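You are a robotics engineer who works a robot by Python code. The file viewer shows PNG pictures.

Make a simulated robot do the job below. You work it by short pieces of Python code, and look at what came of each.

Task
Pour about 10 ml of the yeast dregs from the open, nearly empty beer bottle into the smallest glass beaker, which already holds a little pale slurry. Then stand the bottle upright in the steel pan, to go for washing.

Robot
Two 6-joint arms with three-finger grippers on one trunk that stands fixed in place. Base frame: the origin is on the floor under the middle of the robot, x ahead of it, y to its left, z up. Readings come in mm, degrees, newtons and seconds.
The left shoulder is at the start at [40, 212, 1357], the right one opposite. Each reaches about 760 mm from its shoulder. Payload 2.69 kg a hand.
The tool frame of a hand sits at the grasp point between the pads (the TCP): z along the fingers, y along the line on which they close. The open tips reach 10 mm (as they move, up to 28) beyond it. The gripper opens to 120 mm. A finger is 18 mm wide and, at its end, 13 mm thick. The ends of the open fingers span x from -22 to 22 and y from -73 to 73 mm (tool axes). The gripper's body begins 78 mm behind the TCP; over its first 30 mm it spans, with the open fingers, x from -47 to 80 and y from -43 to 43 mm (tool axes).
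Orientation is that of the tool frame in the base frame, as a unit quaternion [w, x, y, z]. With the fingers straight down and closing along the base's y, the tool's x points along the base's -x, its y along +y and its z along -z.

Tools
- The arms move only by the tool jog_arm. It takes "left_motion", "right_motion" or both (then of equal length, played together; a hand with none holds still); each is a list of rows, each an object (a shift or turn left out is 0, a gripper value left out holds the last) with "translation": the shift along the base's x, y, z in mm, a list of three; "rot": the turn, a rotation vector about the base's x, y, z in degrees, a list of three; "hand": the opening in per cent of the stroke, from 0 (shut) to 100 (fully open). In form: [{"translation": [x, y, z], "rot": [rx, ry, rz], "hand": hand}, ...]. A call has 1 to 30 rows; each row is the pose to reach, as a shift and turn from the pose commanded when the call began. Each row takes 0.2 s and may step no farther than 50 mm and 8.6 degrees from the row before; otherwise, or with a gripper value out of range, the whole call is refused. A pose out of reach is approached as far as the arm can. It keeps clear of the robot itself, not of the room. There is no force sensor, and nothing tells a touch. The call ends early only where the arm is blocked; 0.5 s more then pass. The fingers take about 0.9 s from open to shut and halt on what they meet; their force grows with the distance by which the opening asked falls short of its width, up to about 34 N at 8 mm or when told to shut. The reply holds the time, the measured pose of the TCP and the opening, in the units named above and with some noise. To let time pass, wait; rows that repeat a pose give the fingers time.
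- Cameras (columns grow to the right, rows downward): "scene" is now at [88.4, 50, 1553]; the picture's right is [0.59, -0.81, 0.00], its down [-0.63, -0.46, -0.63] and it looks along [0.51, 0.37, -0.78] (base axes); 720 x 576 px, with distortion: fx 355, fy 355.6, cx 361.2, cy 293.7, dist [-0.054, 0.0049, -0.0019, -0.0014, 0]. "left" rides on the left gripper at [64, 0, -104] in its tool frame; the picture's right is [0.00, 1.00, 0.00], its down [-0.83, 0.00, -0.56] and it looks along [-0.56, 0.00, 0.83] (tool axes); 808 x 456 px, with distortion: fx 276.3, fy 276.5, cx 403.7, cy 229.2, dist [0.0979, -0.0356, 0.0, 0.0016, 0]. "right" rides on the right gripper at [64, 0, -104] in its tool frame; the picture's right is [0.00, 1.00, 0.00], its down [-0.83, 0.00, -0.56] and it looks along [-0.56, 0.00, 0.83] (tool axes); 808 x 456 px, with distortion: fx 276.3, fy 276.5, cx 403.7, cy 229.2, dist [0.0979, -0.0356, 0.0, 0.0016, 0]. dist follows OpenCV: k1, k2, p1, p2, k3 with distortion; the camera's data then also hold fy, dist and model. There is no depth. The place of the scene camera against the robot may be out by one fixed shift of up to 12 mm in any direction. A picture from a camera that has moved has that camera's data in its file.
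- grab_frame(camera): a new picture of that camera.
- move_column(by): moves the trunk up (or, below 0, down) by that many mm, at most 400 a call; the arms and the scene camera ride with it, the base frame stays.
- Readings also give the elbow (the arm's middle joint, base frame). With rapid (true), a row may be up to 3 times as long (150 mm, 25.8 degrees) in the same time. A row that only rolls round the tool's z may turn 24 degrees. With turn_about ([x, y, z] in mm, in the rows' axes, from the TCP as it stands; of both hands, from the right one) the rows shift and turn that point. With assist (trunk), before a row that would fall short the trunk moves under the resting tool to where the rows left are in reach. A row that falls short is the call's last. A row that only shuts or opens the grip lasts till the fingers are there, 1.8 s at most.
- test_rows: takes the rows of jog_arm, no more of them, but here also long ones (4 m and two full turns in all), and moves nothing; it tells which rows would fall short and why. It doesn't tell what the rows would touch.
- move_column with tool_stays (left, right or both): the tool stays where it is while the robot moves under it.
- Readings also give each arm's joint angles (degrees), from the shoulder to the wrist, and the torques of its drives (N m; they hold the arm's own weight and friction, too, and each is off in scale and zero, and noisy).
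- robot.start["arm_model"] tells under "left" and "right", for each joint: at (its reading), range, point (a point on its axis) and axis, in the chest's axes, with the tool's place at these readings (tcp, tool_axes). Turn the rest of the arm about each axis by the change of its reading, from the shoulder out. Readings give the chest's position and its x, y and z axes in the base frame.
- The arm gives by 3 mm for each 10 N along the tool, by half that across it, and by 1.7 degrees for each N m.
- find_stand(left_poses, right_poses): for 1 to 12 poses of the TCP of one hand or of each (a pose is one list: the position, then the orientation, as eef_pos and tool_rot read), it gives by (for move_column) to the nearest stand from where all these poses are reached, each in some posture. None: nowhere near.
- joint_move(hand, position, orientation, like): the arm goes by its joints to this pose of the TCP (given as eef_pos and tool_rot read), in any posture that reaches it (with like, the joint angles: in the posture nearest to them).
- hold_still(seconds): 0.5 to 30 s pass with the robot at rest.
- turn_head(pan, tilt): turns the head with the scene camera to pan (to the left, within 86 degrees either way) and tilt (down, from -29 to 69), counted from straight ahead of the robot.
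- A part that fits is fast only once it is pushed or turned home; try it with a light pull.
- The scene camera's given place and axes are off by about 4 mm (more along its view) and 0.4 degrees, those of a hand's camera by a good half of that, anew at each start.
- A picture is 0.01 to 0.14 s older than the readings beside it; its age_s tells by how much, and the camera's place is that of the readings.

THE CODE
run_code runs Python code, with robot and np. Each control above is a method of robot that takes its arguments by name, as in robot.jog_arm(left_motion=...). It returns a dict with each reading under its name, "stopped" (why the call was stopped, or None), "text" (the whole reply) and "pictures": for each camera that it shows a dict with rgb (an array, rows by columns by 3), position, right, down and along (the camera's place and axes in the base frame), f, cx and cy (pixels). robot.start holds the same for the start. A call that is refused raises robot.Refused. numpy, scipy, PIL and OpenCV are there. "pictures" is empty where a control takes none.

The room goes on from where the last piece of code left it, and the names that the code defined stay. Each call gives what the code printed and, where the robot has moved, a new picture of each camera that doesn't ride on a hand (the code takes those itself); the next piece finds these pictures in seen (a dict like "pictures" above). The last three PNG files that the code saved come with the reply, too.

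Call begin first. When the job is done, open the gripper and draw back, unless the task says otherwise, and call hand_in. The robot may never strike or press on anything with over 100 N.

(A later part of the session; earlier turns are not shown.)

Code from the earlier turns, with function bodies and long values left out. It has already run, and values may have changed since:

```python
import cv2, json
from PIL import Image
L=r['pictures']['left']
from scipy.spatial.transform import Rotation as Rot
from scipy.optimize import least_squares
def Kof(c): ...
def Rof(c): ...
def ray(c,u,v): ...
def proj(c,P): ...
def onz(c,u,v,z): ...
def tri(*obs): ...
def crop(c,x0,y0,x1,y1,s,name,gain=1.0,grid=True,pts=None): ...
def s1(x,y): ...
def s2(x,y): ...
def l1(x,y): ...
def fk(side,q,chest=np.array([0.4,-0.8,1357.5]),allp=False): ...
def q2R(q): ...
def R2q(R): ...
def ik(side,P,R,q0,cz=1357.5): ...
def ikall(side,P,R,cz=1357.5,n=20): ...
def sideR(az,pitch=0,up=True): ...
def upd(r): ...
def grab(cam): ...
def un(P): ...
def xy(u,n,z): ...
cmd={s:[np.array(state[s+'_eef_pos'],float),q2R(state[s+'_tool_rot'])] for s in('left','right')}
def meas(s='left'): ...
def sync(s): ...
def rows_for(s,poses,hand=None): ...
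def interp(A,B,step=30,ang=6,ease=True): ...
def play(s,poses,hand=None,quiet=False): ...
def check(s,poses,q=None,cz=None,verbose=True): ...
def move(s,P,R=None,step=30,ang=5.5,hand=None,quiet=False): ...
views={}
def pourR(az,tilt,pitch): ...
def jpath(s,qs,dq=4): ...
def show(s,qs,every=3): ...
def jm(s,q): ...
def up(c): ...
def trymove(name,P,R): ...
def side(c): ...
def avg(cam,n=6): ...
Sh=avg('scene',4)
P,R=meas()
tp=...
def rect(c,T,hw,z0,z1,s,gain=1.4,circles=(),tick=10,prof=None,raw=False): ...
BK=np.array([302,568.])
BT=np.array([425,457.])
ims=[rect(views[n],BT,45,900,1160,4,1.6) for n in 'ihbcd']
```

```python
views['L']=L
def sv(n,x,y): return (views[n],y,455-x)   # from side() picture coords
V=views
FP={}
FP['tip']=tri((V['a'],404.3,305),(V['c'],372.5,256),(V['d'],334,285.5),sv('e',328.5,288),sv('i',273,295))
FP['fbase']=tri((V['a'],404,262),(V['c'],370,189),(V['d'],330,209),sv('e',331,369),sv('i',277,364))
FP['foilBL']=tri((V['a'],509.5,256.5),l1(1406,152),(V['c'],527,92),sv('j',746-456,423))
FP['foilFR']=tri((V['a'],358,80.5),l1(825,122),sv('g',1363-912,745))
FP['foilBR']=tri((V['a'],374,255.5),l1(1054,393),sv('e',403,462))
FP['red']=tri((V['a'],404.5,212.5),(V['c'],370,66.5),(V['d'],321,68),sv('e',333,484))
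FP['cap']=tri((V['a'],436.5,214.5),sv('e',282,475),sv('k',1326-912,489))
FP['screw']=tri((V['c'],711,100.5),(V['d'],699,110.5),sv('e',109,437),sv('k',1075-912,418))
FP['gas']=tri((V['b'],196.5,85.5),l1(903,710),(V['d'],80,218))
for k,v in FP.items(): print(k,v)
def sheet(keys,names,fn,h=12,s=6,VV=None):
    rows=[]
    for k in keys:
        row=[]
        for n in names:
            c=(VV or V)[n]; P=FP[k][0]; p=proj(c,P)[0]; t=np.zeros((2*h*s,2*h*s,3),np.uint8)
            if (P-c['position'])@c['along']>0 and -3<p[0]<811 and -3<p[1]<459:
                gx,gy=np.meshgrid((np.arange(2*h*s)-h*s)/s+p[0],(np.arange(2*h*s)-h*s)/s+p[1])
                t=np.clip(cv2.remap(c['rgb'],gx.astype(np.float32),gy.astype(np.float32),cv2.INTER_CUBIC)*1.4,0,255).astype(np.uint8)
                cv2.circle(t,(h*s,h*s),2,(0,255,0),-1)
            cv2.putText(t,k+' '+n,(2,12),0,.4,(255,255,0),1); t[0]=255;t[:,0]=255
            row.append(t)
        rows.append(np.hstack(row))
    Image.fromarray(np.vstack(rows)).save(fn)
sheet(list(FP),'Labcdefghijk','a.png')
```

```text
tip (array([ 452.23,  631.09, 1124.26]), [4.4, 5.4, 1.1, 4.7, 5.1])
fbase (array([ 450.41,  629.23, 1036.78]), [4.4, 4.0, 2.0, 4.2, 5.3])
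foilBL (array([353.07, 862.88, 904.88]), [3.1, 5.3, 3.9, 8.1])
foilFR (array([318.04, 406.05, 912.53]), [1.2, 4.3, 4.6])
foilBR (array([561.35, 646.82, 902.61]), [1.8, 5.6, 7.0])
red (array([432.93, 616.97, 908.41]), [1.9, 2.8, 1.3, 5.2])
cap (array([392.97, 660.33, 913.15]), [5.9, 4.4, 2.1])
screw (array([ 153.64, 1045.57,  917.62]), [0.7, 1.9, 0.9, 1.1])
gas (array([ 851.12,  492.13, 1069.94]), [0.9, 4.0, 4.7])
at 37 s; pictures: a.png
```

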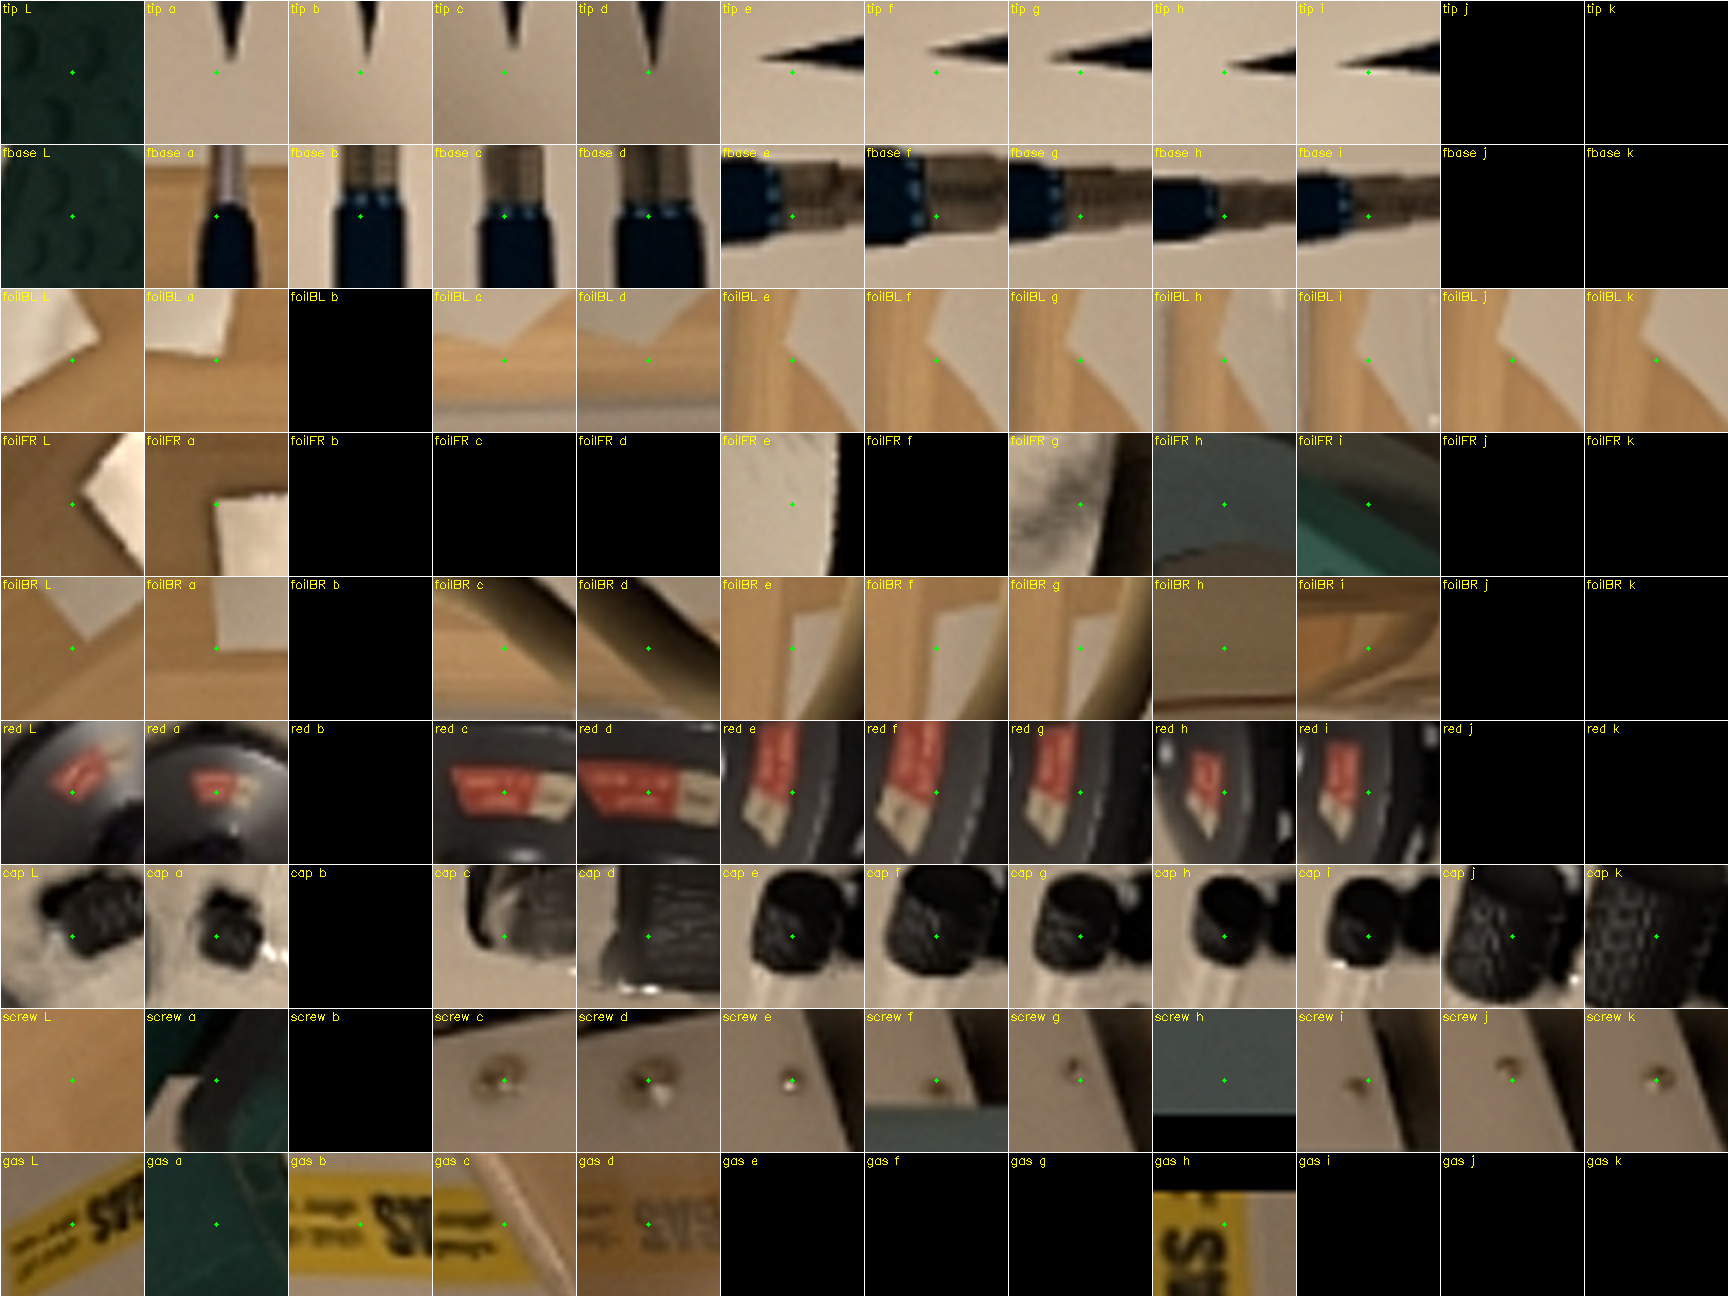

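```python
names='Labcdefghijk'; keys=list(FP)
clk={'tip':dict(a=(231,64),b=(368,63),c=(513,53),d=(654,72),e=(758,58),f=(924,51),g=(1046,57),h=(1224,65),i=(1336,65)),
'fbase':dict(b=(369,193),c=(515,208),d=(657,208),e=(776,199),f=(919,196),g=(1060,201),h=(1213,210),i=(1347,208),a=(228,214)),
'foilBL':dict(L=(100,340),a=(222,356),c=(504,348),d=(647,347),e=(784,344),f=(926,344),g=(1065,345),h=(1217,353),i=(1354,349),j=(1495,340),k=(1640,338)),
'foilFR':dict(L=(80,491),a=(215,499)),
'foilBR':dict(L=(88,643),a=(219,651),e=(793,615),f=(936,615),g=(1071,618)),
'red':dict(L=(103,762),a=(233,789),c=(535,793),d=(678,792),e=(770,791),f=(907,793),g=(1052,794),h=(1206,795),i=(1338,795)),
'screw':dict(c=(499,1079),d=(651,1079),e=(791,1080),f=(936,1088),g=(1073,1068),i=(1357,1085),j=(1508,1068),k=(1659,1078))}
OBS=[]
for k,d in clk.items():
    for n,(x,y) in d.items():
        p=proj(V[n],FP[k][0])[0]+np.array([x-72-144*names.index(n),y-72-144*keys.index(k)])/6
        OBS.append((k,n,p,0.5 if k!='tip' else 1.0))
def corr(c,m,e=None):
    Rc=Rof(c); x=m if e is None else m+e
    c2=dict(c); c2['position']=np.array(c['position'])+Rc.T@x[:3]
    R2=(Rc.T@Rot.from_rotvec(np.radians(x[3:6])).as_matrix()).T
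    c2['right'],c2['down'],c2['along']=R2; return c2
def BA(OBS,P0):
    ks=sorted({o[0] for o in OBS}); ns=sorted({o[1] for o in OBS})
    def f(x):
        m=x[:6]; E=x[6:6+6*len(ns)].reshape(-1,6); Ps=x[6+6*len(ns):].reshape(-1,3)
        cs={n:corr(V[n],m,E[i]) for i,n in enumerate(ns)}
        r=[(proj(cs[n],Ps[ks.index(k)])[0]-p)/w for k,n,p,w in OBS]
        return np.r_[np.ravel(r),m[:3]/2.5,m[3:]/0.4,(E[:,:3]/0.5).ravel(),(E[:,3:]/0.15).ravel()]
    s=least_squares(f,np.r_[np.zeros(6+6*len(ns)),np.ravel([P0[k] for k in ks])],loss='soft_l1')
    x=s.x; cov=np.linalg.inv(s.jac.T@s.jac); sd=np.sqrt(np.diag(cov))
    print('mount',x[:6],'sd',sd[:6],'rms',np.sqrt(np.mean(s.fun[:2*len(OBS)]**2)))
    return x[:6],dict(zip(ns,x[6:6+6*len(ns)].reshape(-1,6))),dict(zip(ks,x[6+6*len(ns):].reshape(-1,3)))
MT,EE,PP=BA(OBS,{k:v[0] for k,v in FP.items()})
for k in PP: print(k,PP[k],un(PP[k]))
for n in EE: print(n,EE[n])
W={n:corr(V[n],MT,EE.get(n)) for n in V}
BK=np.array([305,568.])
Image.fromarray(np.hstack([rect(W[n],BK,28,885,975,7) for n in 'kjid'])).save('a.png')
BT=np.array([432,455.])
Image.fromarray(np.hstack([rect(W[n],BT,45,880,1140,4,1.6) for n in 'ihbcd'])).save('c.png')
```

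```text
mount [-0.63  3.04  4.13 -0.16  0.12  0.16] sd [0.99 0.96 1.31 0.13 0.14 0.16] rms 0.5808825046815111
fbase [ 449.73  632.25 1039.47] [-129.06  765.07 1039.47]
foilBL [354.2  864.39 908.16] [-360.76  861.67  908.16]
foilBR [567.19 652.99 900.61] [-60.67 862.8  900.61]
foilFR [322.21 409.21 905.53] [-61.51 517.19 905.53]
red [430.   621.97 913.42] [-135.74  743.85  913.42]
screw [159.86 984.01 932.  ] [-582.76  808.83  932.  ]
tip [ 450.33  632.33 1126.89] [-128.69  765.56 1126.89]
L [ 0.02  0.01  0.05 -0.03 -0.   -0.06]
a [-0.13 -0.01 -0.12  0.01 -0.06  0.01]
b [ 0.02  0.07  0.07 -0.06  0.01  0.01]
c [-0.12 -0.01 -0.23  0.01  0.01 -0.02]
d [ 0.11 -0.04  0.15 -0.02  0.01  0.05]
e [-0.07  0.03  0.45 -0.01 -0.08 -0.01]
f [-0.15  0.19 -0.24 -0.03 -0.06 -0.06]
g [ 0.07 -0.09  0.02 -0.02  0.11  0.01]
h [-0.05  0.06  0.01  0.05 -0.06 -0.02]
i [ 0.2  -0.12 -0.01  0.05  0.14  0.04]
j [ 0.07  0.   -0.01  0.    0.05  0.02]
k [ 0.01 -0.    0.03  0.02 -0.01  0.04]
at 37 s; pictures: a.png, c.png
```

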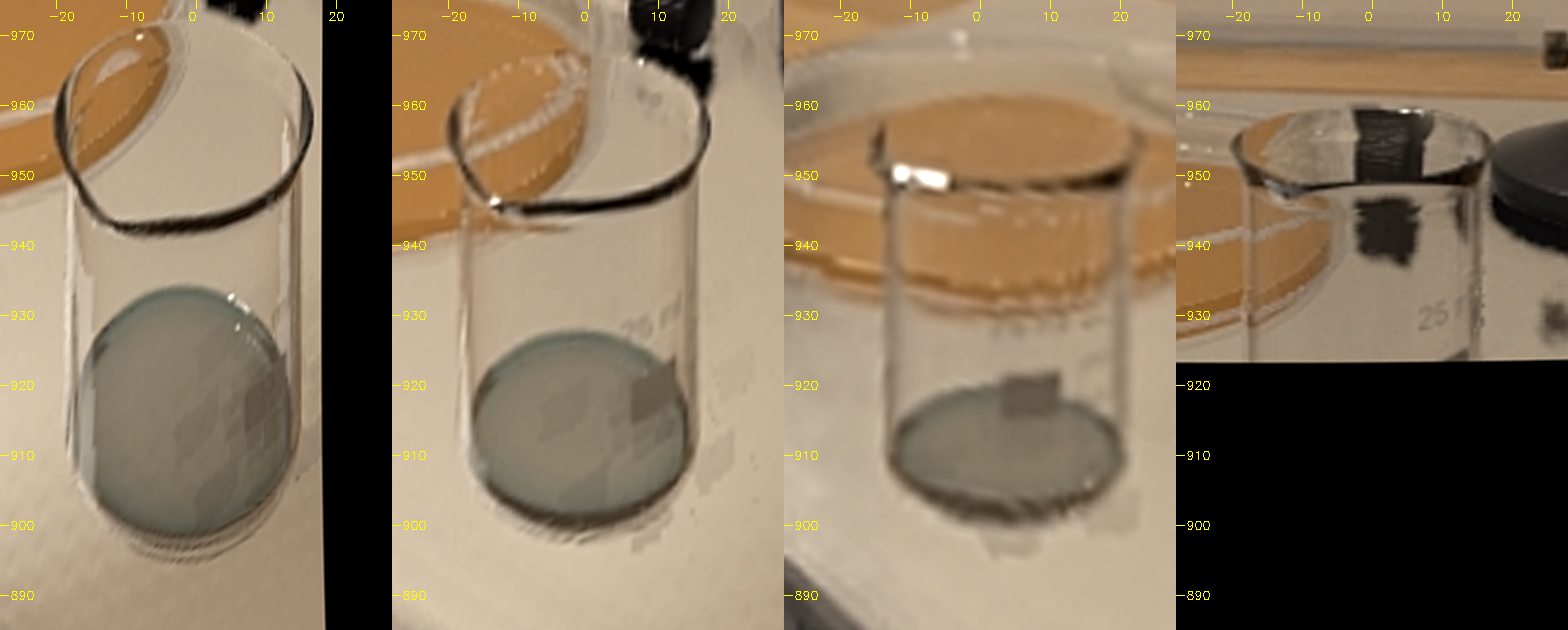

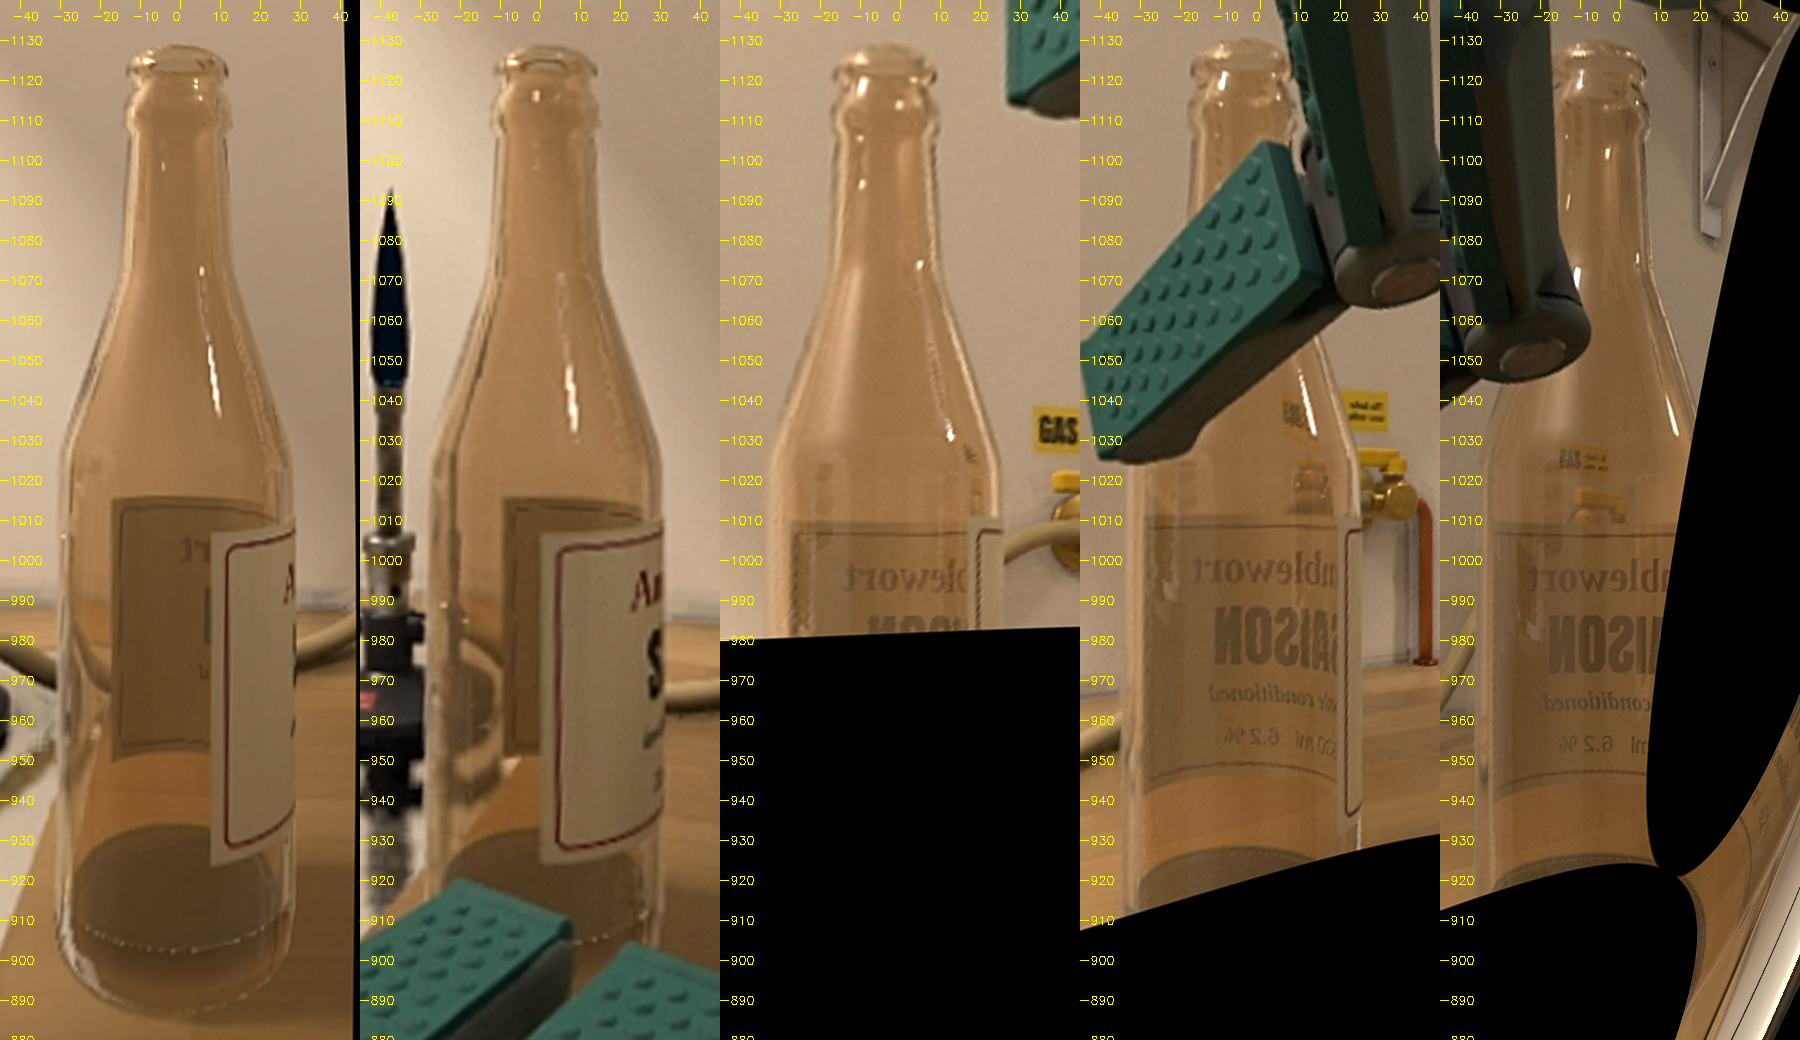

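```python
def axis_fit(T,offs,WW=None):
    WW=WW or W; A=[];b=[]
    for n,a in offs.items():
        o=WW[n]['position'][:2]; d=T-o; d/=np.linalg.norm(d); r=np.array([d[1],-d[0]])
        Q=T+a*r; d2=Q-o; d2/=np.linalg.norm(d2); r2=np.array([d2[1],-d2[0]]); A.append(r2); b.append(r2@o)
    A=np.array(A);b=np.array(b); x=np.linalg.lstsq(A,b,rcond=None)[0]; print(x,A@x-b); return x
BK=axis_fit(np.array([305,568.]),dict(k=-1.7,j=-1.3,i=4,d=-1.3))
BT=axis_fit(np.array([432,455.]),dict(i=-.8,h=1.7,b=-3.7,c=-4.4,d=-5.7))
print(un([*BK,0]),un([*BT,0]))
cir=[(*BK,951.5,18.5),(*BK,905.5,15.7)]
Image.fromarray(np.hstack([rect(W[n],BK,24,885,975,7,circles=cir) for n in 'kjigd'])).save('a.png')
cir=[(*BT,1126,11),(*BT,916,27),(*BT,902,28),(*BT,1025,30.3)]
Image.fromarray(np.hstack([rect(W[n],BT,40,880,1140,5,1.6,circles=cir) for n in 'ihc'])).save('c.png')
th=np.linspace(0,2*np.pi,30)
def ring(x,y,z,r,n=30):
    th=np.linspace(0,2*np.pi,n,endpoint=False); return np.stack([x+r*np.cos(th),y+r*np.sin(th),z+0*th],1)
pts=np.vstack([ring(*BK,951.5,18.5),ring(*BK,905.5,15.7),ring(*BT,1126,11),ring(*BT,916,27)])
Image.fromarray(np.vstack([crop(W['a'],280,120,480,250,5,None,1.3,pts=proj(W['a'],pts)),crop(W['L'],380,20,580,210,5,None,1.3,pts=proj(W['L'],pts))])).save('b.png')
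```

```text
[309.84 577.22] [ 0.31  0.54 -0.16 -0.72]
[436.78 460.91] [ 0.24 -0.16 -0.02 -0.11  0.04]
[-189.07  627.24    0.  ] [-17.06 634.76   0.  ]
at 37 s; pictures: a.png, c.png, b.png
```

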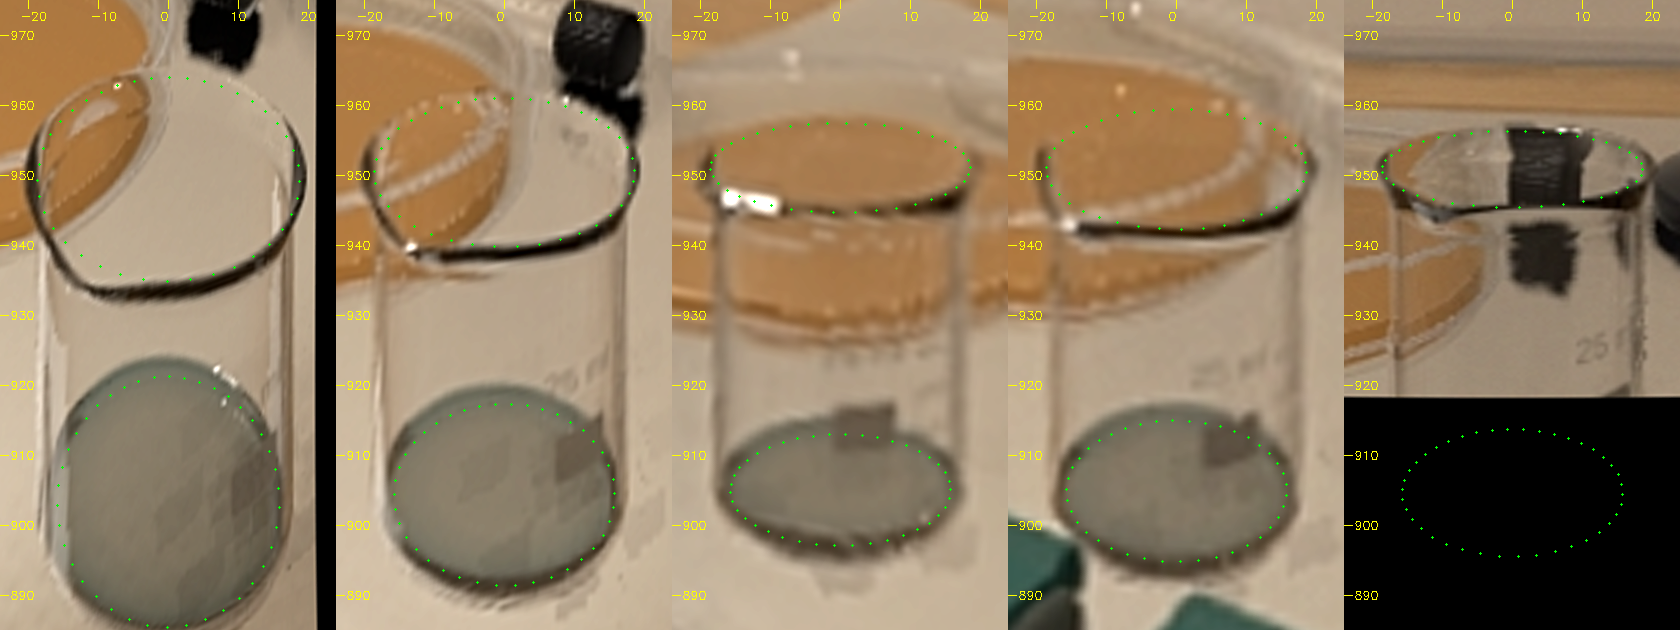

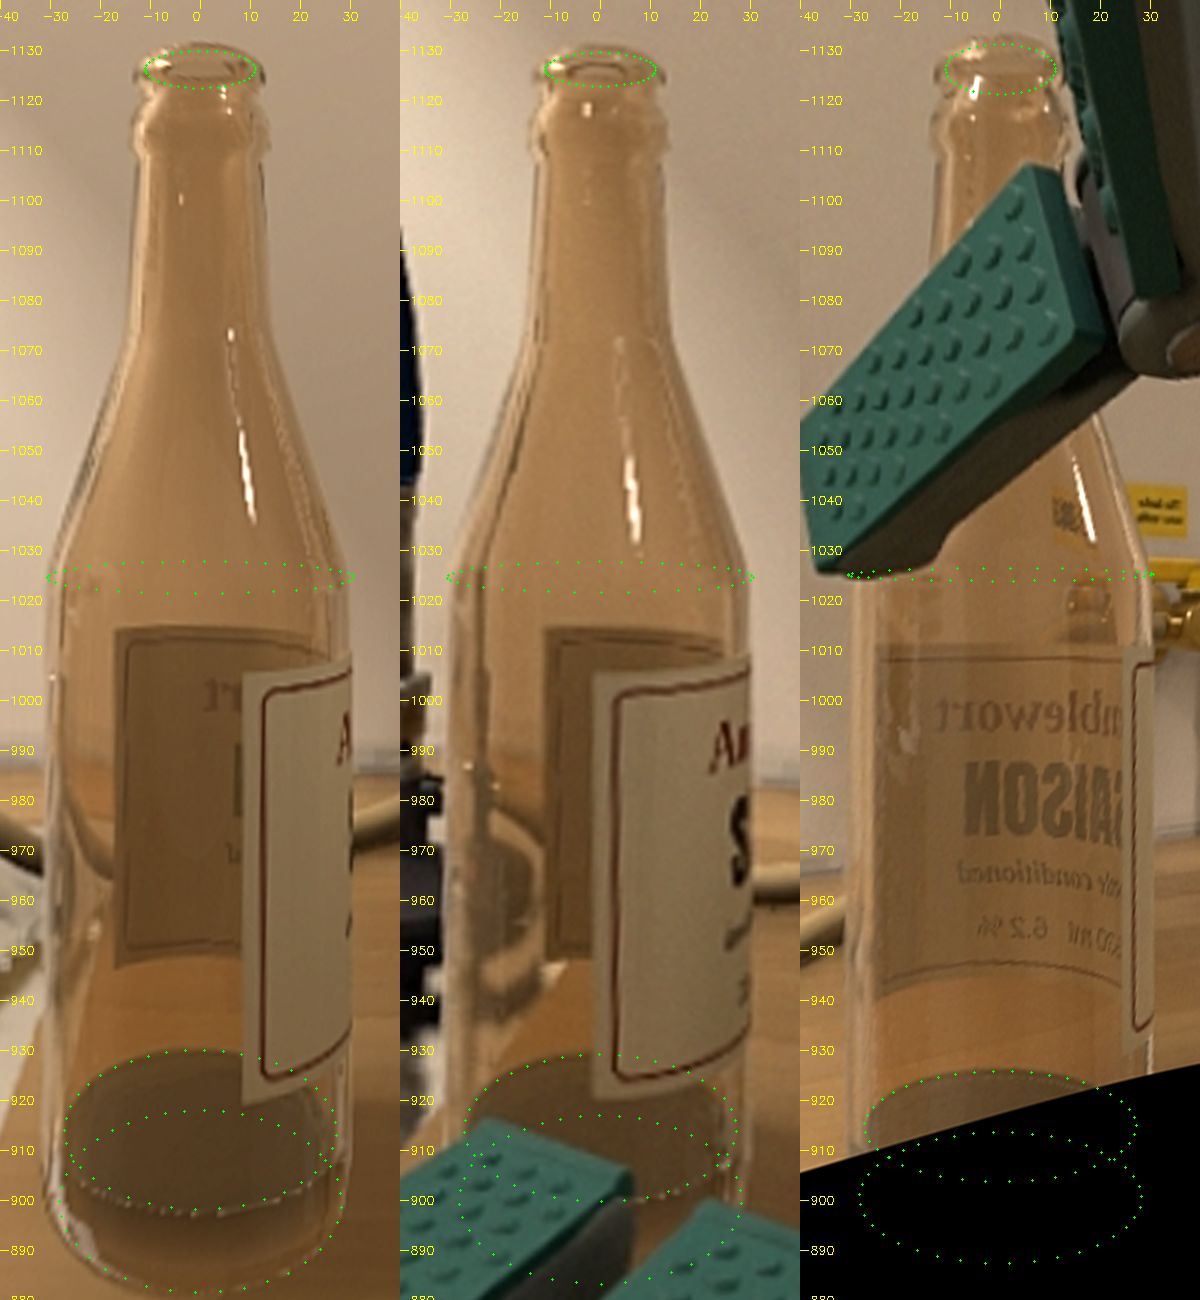

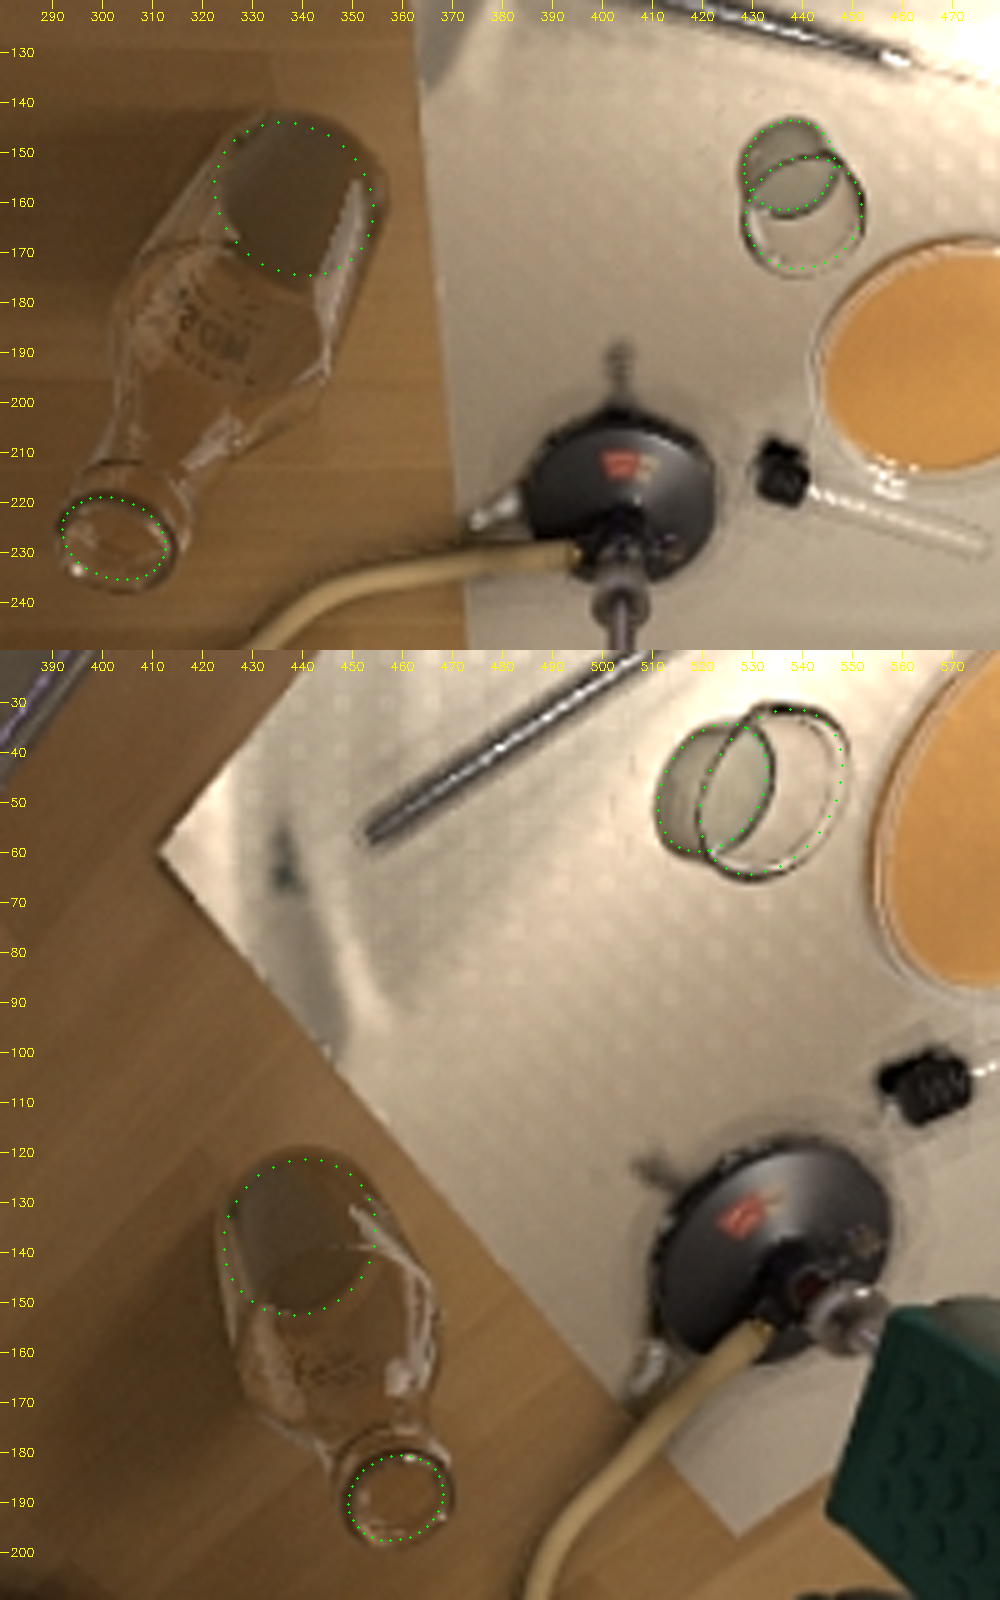

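```python
BK=np.array([309.6,577.0])
move('left',xy(-170,510,1045),pourR(45,90,10))
trymove('m',xy(110,520,1050),pourR(28,90,8)); views['m']=avg('left',4)
trymove('n',xy(230,560,1090),pourR(30,90,15)); views['n']=avg('left',4)
for n in 'mn': W[n]=corr(V[n],MT)
Image.fromarray(np.hstack([side(views[n]) for n in 'mn'])).resize((1368,1212),Image.LANCZOS).save('b.png')
```

```text
left at [ 240.8  481.8 1046.3] un [-170.41  510.96 1046.3 ] err 1.7 mm 0.12 deg q [-50.1, 39.8, 0.0, 124.4, 118.1, 65.8, 18.3] grip 120.0 chest 1357.2
check worst 0.0 maxjump 6.0 [-11.  -6.   0. 111. 118.  32. -35.]
left at [ 445.   290.3 1049.6] un [ 109.39  519.94 1049.6 ] err 0.7 mm 0.36 deg q [-10.8, -6.4, 0.0, 111.1, 118.3, 31.7, -35.2] grip 120.0 chest 1357.2
check worst 0.0 maxjump 5.5 [ 15. -16.   0.  95. 122.  44. -50.]
clock: 43.7
left_eef_pos: [447.9, 287.0, 1051.3]
left_tool_rot: [-0.561, 0.648, -0.39, 0.336]
left_grip_width: 120.0
left_joint angles: [-10.2, -6.7, 0.0, 110.8, 118.6, 31.7, -35.9]
left_joint torques: [6.25, -0.03, 0.21, 7.74, -0.42, -0.85, 0.06]
left_elbow: [15.4, 176.7, 1066.7]
left hand out of reach, approached as far as the arm can: row 1 (row 1: the arm would meet the robot's body; short by 4.0 mm and 0.0 degrees)
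right_eef_pos: [552.6, -213.0, 1136.8]
right_tool_rot: [-0.001, 0.0, 1.0, 0.0]
right_grip_width: 119.9
right_joint angles: [69.4, 0.0, 0.0, 45.6, 0.0, -115.0, 0.0]
right_joint torques: [16.53, 0.94, 0.23, 3.43, -0.03, -0.19, 0.14]
right_elbow: [322.9, -210.9, 1280.1]
left joints allow a turn about the tool's z of: [130.0, -210.0]
trunk travel left (down, up): [-483.0, 14.0]
chest position: [1.3, 0.4, 1357.2]
chest axes: [[1.0, 0.0, -0.0003], [0.0, 1.0, 0.0001], [0.0003, -0.0001, 1.0]]
head pan, tilt: [54.9, 48.0]
Traceback (most recent call last):
  File "code19", line 5, in <module>
    trymove('n',xy(230,560,1090),pourR(30,90,15)); views['n']=avg('left',4)
    ~~~~~~~^^^^^^^^^^^^^^^^^^^^^^^^^^^^^^^^^^^^^^
  File "code12", line 6, in trymove
    move('left',P,R); robot.hold_still(seconds=0.5); views[name]=grab('left')
    ~~~~^^^^^^^^^^^^
  File "code7", line 44, in move
    return play(s,poses,hand,quiet)
  File "code7", line 30, in play
    print(r['text']); sync(s); raise RuntimeError('move fell short %.1f %.1f'%(e,ea))
                               ^^^^^^^^^^^^^^^^^^^^^^^^^^^^^^^^^^^^^^^^^^^^^^^^^^^^^^
RuntimeError: move fell short 129.0 7.0
at 44 s; pictures: scene
```

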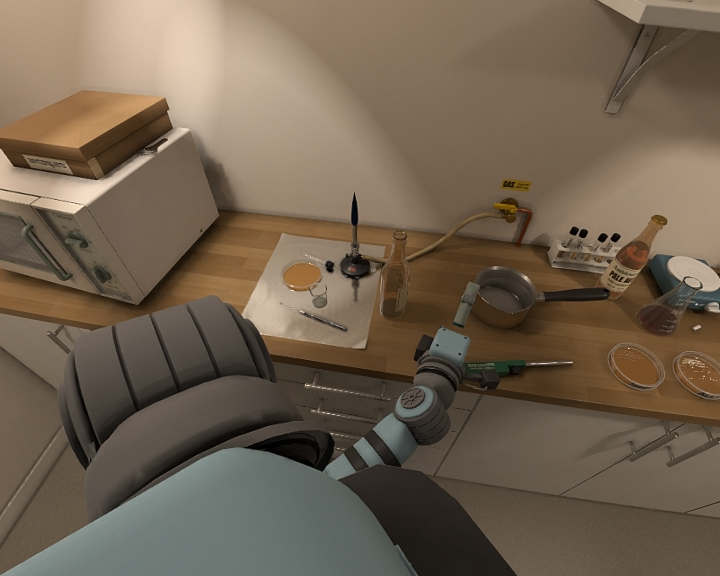

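```python
W['m']=corr(V['m'],MT)
def test(s,poses):
    if len(poses)>30: poses=[poses[int(round(i))] for i in np.linspace(0,len(poses)-1,30)]
    r=robot.test_rows(**{s+'_motion':rows_for(s,poses)}); return r['text']
print(test('left',interp(cmd['left'],(xy(190,600,1130),pourR(18,90,18)))))
print(test('left',interp(cmd['left'],(xy(230,560,1090),pourR(30,90,15)))))
Image.fromarray(side(views['m'])).resize((684,1212),Image.LANCZOS).save('b.png')
```

```text
every row is in reach
left hand would fall short: row 1, 2, 3, 4, 5, 6, 7 (row 1: the arm would meet the robot's body; short by 7.0 mm and 0.0 degrees; the last pose is in reach with the trunk moved by -350.0 mm; with assist the robot looks for a place from which the rows are in reach)
at 44 s; pictures: scene, b.png
```

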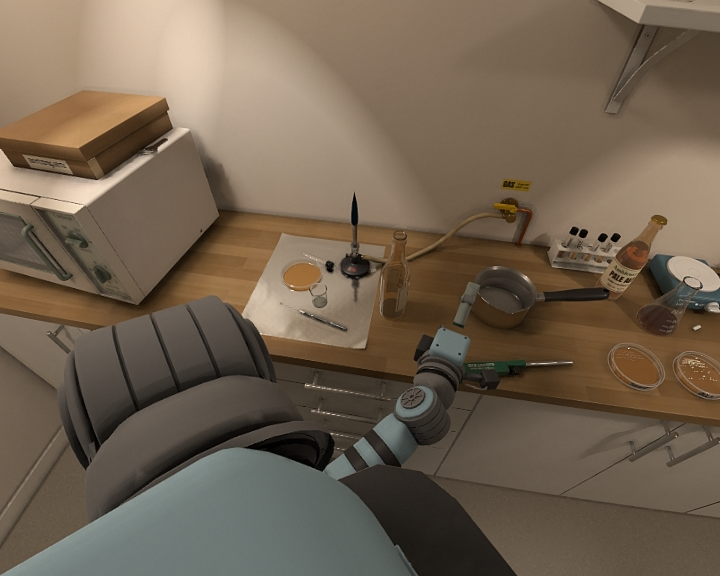

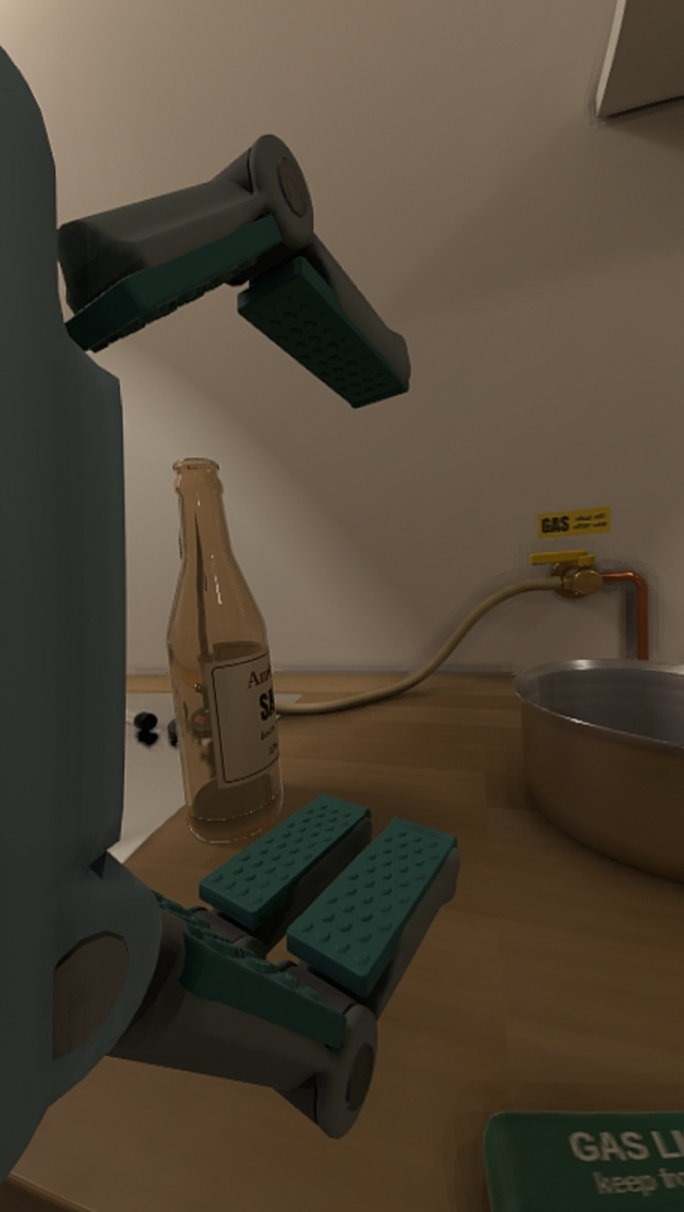

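```python
def move(s,P,R=None,step=30,ang=5.5,hand=None,quiet=False):
    R=cmd[s][1] if R is None else R
    poses=interp(cmd[s],(np.array(P,float),R),step,ang)
    t=test(s,poses)
    if 'every row is in reach' not in t: raise RuntimeError(t)
    return play(s,poses,hand,quiet)
trymove('n',xy(190,600,1130),pourR(15,90,18)); views['n']=avg('left',4); W['n']=corr(V['n'],MT)
PN=np.array([655,335.]); 
def panpts(x,y,zr,rr,rb): return np.vstack([ring(x,y,zr,rr,60),ring(x,y,901,rb,60)])
pts=panpts(*PN,975,72,64)
crop(W['n'],400,0,720,240,4,'a.png',1.6,pts=proj(W['n'],pts))
Image.fromarray(np.vstack([crop(W['L'],290,190,450,310,5,None,1.6,pts=proj(W['L'],pts)),crop(W['a'],110,135,270,255,5,None,1.6,pts=proj(W['a'],pts))])).save('b.png')
crop(W['m'],400,0,640,140,5,'c.png',1.8,pts=proj(W['m'],pts))
```

```text
check worst 4.8 maxjump 10.7 [ 15.   4.   0. 109. 164.  55. -72.]
skip n
at 44 s; pictures: a.png, b.png, c.png
```

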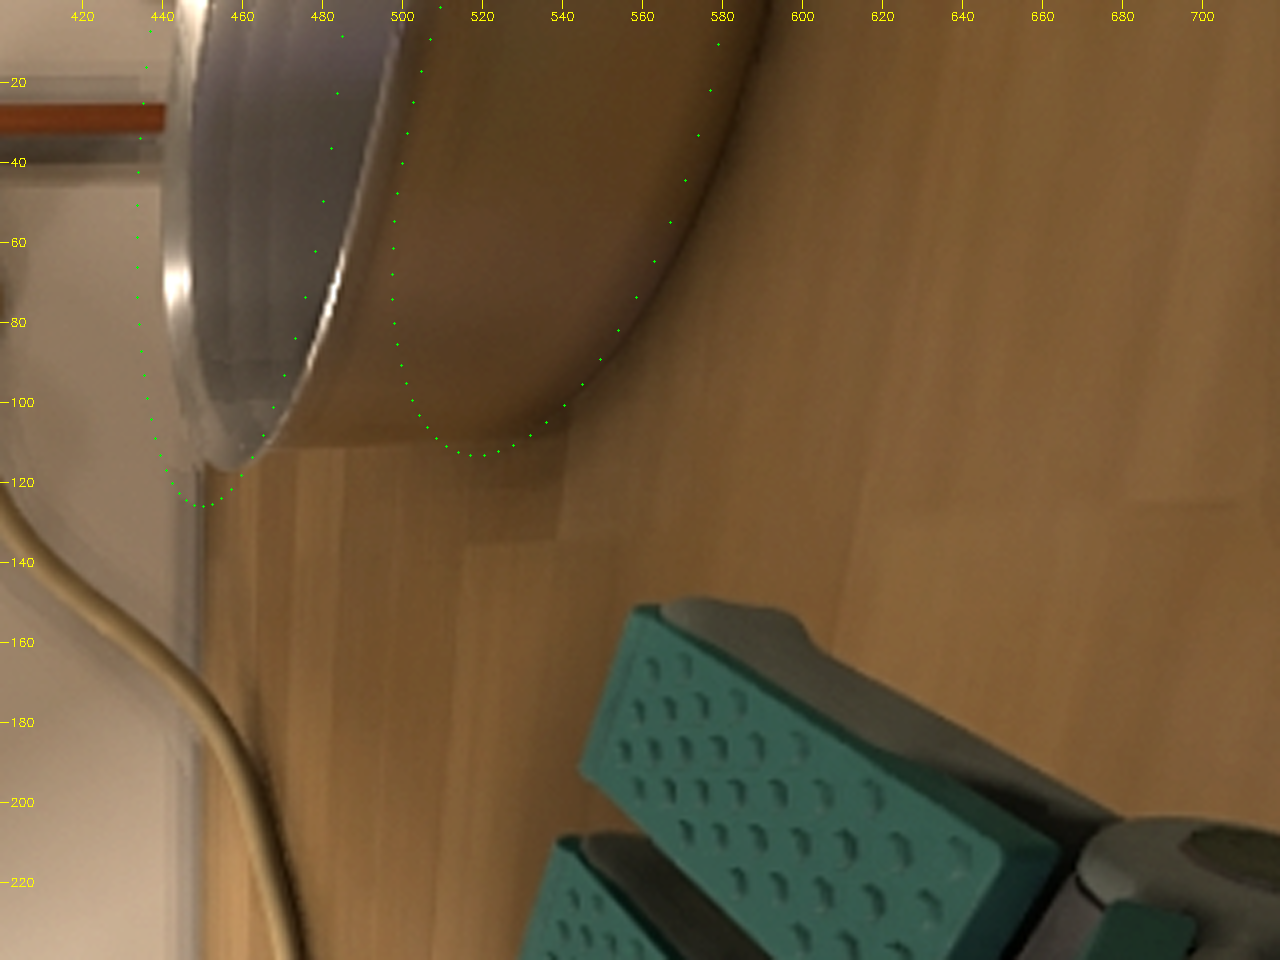

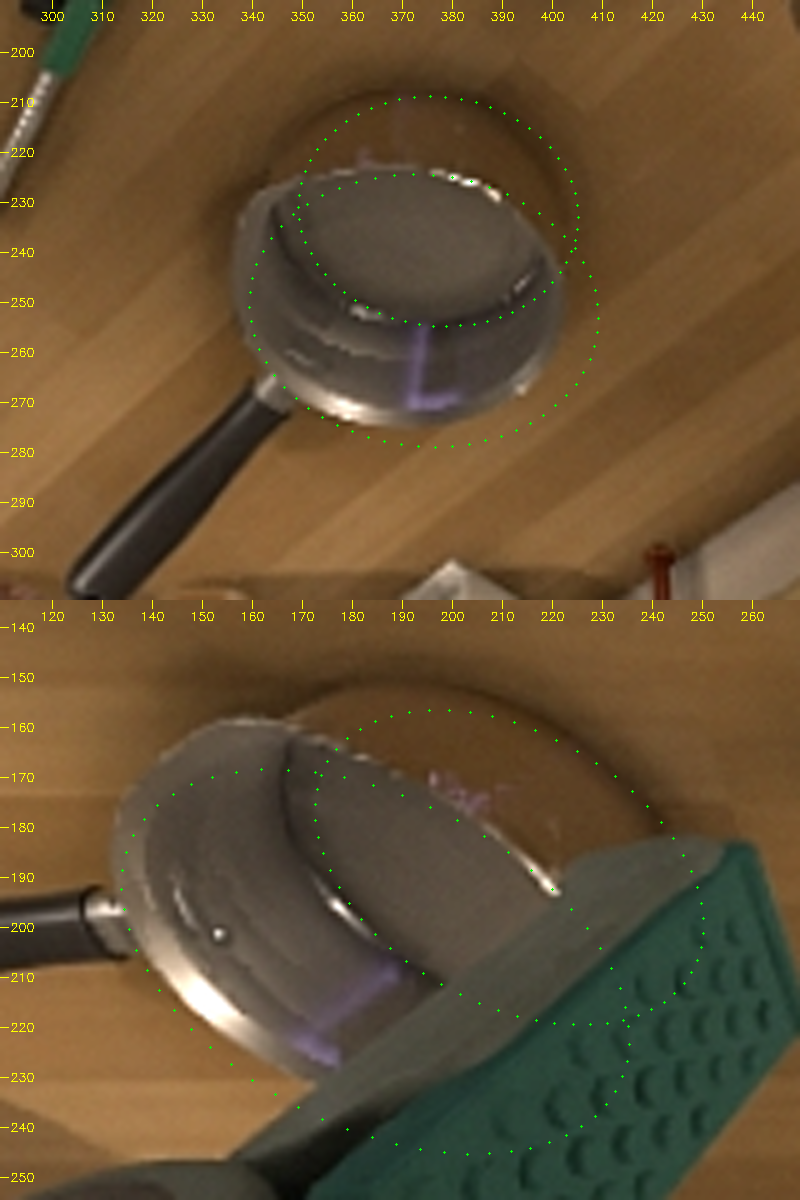

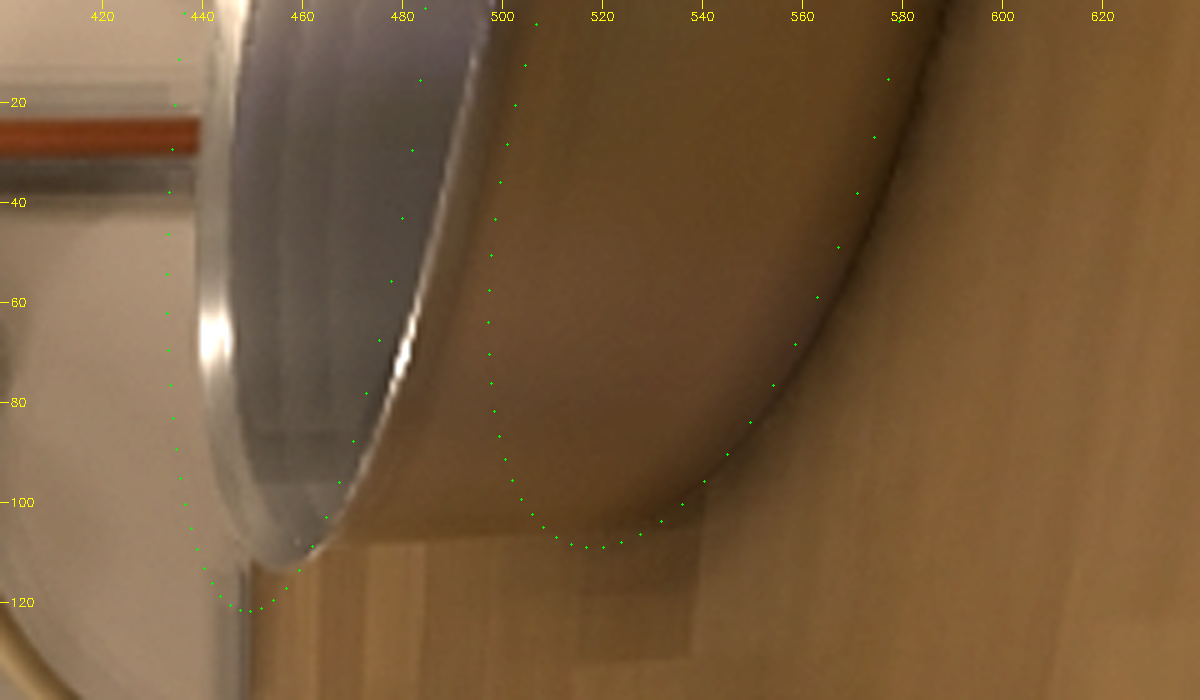

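```python
def cp(x0,y0,s,l,dy=0): return [((x+.5)/s-.5+x0,(y-dy+.5)/s-.5+y0) for x,y in l]
rim={'L':cp(290,190,5,[(232,255),(300,176),(400,166),(500,193),(560,270),(548,350),(480,405),(380,424),(280,385),(240,310)]),
'a':cp(110,135,5,[(113,870),(150,770),(250,718),(370,757),(480,822),(555,890),(150,970),(230,1040),(310,1083)],600),
'm':cp(400,0,5,[(196,250),(205,450),(290,572),(365,460),(440,225),(488,20)])}
def f(x): return [np.linalg.norm(onz(W[n],u,v,x[2])[:2]-x[:2])-x[3] for n,l in rim.items() for u,v in l]
s=least_squares(f,[655,335,970,70],loss='soft_l1'); print(s.x,np.round(s.fun,1)); PAN=s.x; print(un(PAN[:3]))
for nm,(u,v) in dict(l1=(220,55),l2=(222,72),l3=(142,70),tip=(68,105)).items(): print(nm,onz(W['a'],u,v,915),un(onz(W['a'],u,v,915)))
print('handle',tri((W['L'],307,307),(W['a'],31,211)))
print('edge',un(onz(W['a'],300,41,901)),un(onz(W['a'],600,36,901)))
# retention model
hh=np.arange(5,227,0.5); rin=np.interp(hh,[5,9,122,130,171,207,227],[23,27,27,25.5,11,9.5,8.5])
def seg(r,d):
    d=np.clip(d,0,2*r); return r*r*np.arccos((r-d)/r)-(r-d)*np.sqrt(np.maximum(2*r*d-d*d,0))
def keep(dl,head=0): return (seg(rin,rin-8.5-(227-hh)*np.tan(np.radians(dl))+head)*.5).sum()/1000
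for dl in np.arange(2,10.1,.5): print(dl,round(keep(dl),1),round(keep(dl,1),1),round(keep(dl,2),1))
print('V now',(np.pi*rin[hh<15]**2*.5).sum()/1000)
LIP=np.array([-120.5,0,6.])
for az in [30,38,45]:
    q,e=ik('left',np.array([*BT,1007.]),sideR(az,0,False),[-12,24,0,95,104,38,-78]); print('grasp',az,q.round(),round(e,1))
    for pit in [10,20,28]:
        R=pourR(az,95,pit); P=np.array([*BK,970.])-R@LIP
        q2,e=ik('left',P,R,q+np.array([0,0,0,0,20,0,90])); 
        c=dict(V['k']); c['position']=P+R@np.array([64,0,-104]); c['right']=R[:,1]; c['down']=R@np.array([-.8319,0,-.555]); c['along']=R@np.array([-.555,0,.8319]); c=corr(c,MT)
        pr=proj(c,ring(*BK,915,16)); 
        print('  pit',pit,un(P).round(),q2.round(),round(e,1),'liq u',pr[:,0].min().round(),pr[:,0].max().round(),'v',pr[:,1].min().round(),pr[:,1].max().round(),'lip',proj(c,[*BK,960]))
```

```text
[647.86 323.67 972.57  69.03] [-0.   1.7 -1.7  1.   0.5 -1.7 -3.7 -0.2  0.5 -4.  -1.6 -1.9  4.6 -0.2 -2.  -0.5  2.2  1.2  0.5 -0.4  2.9  0.4 -1.3  0.6  5.4]
[229.24 686.98 972.57]
l1 [432.17 257.91 915.  ] [123.22 487.96 915.  ]
l2 [450.1  268.43 915.  ] [128.46 508.08 915.  ]
l3 [526.79 190.36 915.  ] [237.89 507.1  915.  ]
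tip [653.22 128.   915.  ] [371.39 552.41 915.  ]
handle (array([ 760.98,  189.79, 1020.97]), [0.4, 0.4])
edge [ 14.22 470.92 901.  ] [-401.52  472.4   901.  ]
2.0 59.1 66.5 74.3
2.5 50.5 57.5 65.1
3.0 42.3 49.0 56.2
3.5 34.7 40.9 47.7
4.0 27.7 33.4 39.7
4.5 21.4 26.5 32.3
5.0 16.1 20.5 25.7
5.5 11.9 15.5 19.9
6.0 8.6 11.6 15.2
6.5 6.1 8.5 11.5
7.0 4.1 6.1 8.6
7.5 2.7 4.2 6.2
8.0 1.6 2.8 4.4
8.5 0.9 1.7 2.9
9.0 0.4 0.9 1.8
9.5 0.1 0.4 1.1
10.0 0.0 0.1 0.5
V now 21.455507027691496
grasp 30 [-10.  24.   0.  86.  90.  31. -62.] 0.0
  pit 10 [-75. 590. 982.] [-26.  32.   0.  97. 109.  33.  25.] 0.0 liq u 471.0 492.0 v 328.0 379.0 lip [[418.89 359.31]]
  pit 20 [-75. 590. 983.] [-28.  39.   0. 105. 138.  37.   5.] 0.0 liq u 462.0 488.0 v 318.0 365.0 lip [[418.11 356.93]]
  pit 28 [-75. 591. 983.] [-28.  45.   0. 110. 157.  41.  -6.] 0.0 liq u 454.0 483.0 v 311.0 354.0 lip [[417.2  355.16]]
grasp 38 [ -7.  20.   0.  85.  95.  38. -71.] 0.0
  pit 10 [-71. 606. 982.] [-19.  27.   0.  96. 115.  39.  16.] 0.0 liq u 471.0 492.0 v 328.0 379.0 lip [[418.89 359.31]]
  pit 20 [-71. 607. 983.] [-21.  33.   0. 104. 141.  44.  -2.] 0.0 liq u 462.0 488.0 v 318.0 365.0 lip [[418.11 356.93]]
  pit 28 [-71. 607. 983.] [-20.  39.   0. 108. 158.  49. -11.] 0.0 liq u 454.0 483.0 v 311.0 354.0 lip [[417.2  355.16]]
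grasp 45 [ -4.  16.   0.  83.  96.  44. -76.] 0.0
  pit 10 [-69. 621. 982.] [-13.  24.   0.  93. 117.  44.  11.] 0.0 liq u 471.0 492.0 v 328.0 379.0 lip [[418.89 359.31]]
  pit 20 [-69. 621. 983.] [-14.  29.   0. 101. 140.  49.  -5.] 0.0 liq u 462.0 488.0 v 318.0 365.0 lip [[418.11 356.93]]
  pit 28 [-69. 622. 983.] [-14.  34.   0. 105. 157.  55. -14.] 0.0 liq u 454.0 483.0 v 311.0 354.0 lip [[417.2  355.16]]
at 44 s; pictures: none, as the robot has not moved
```

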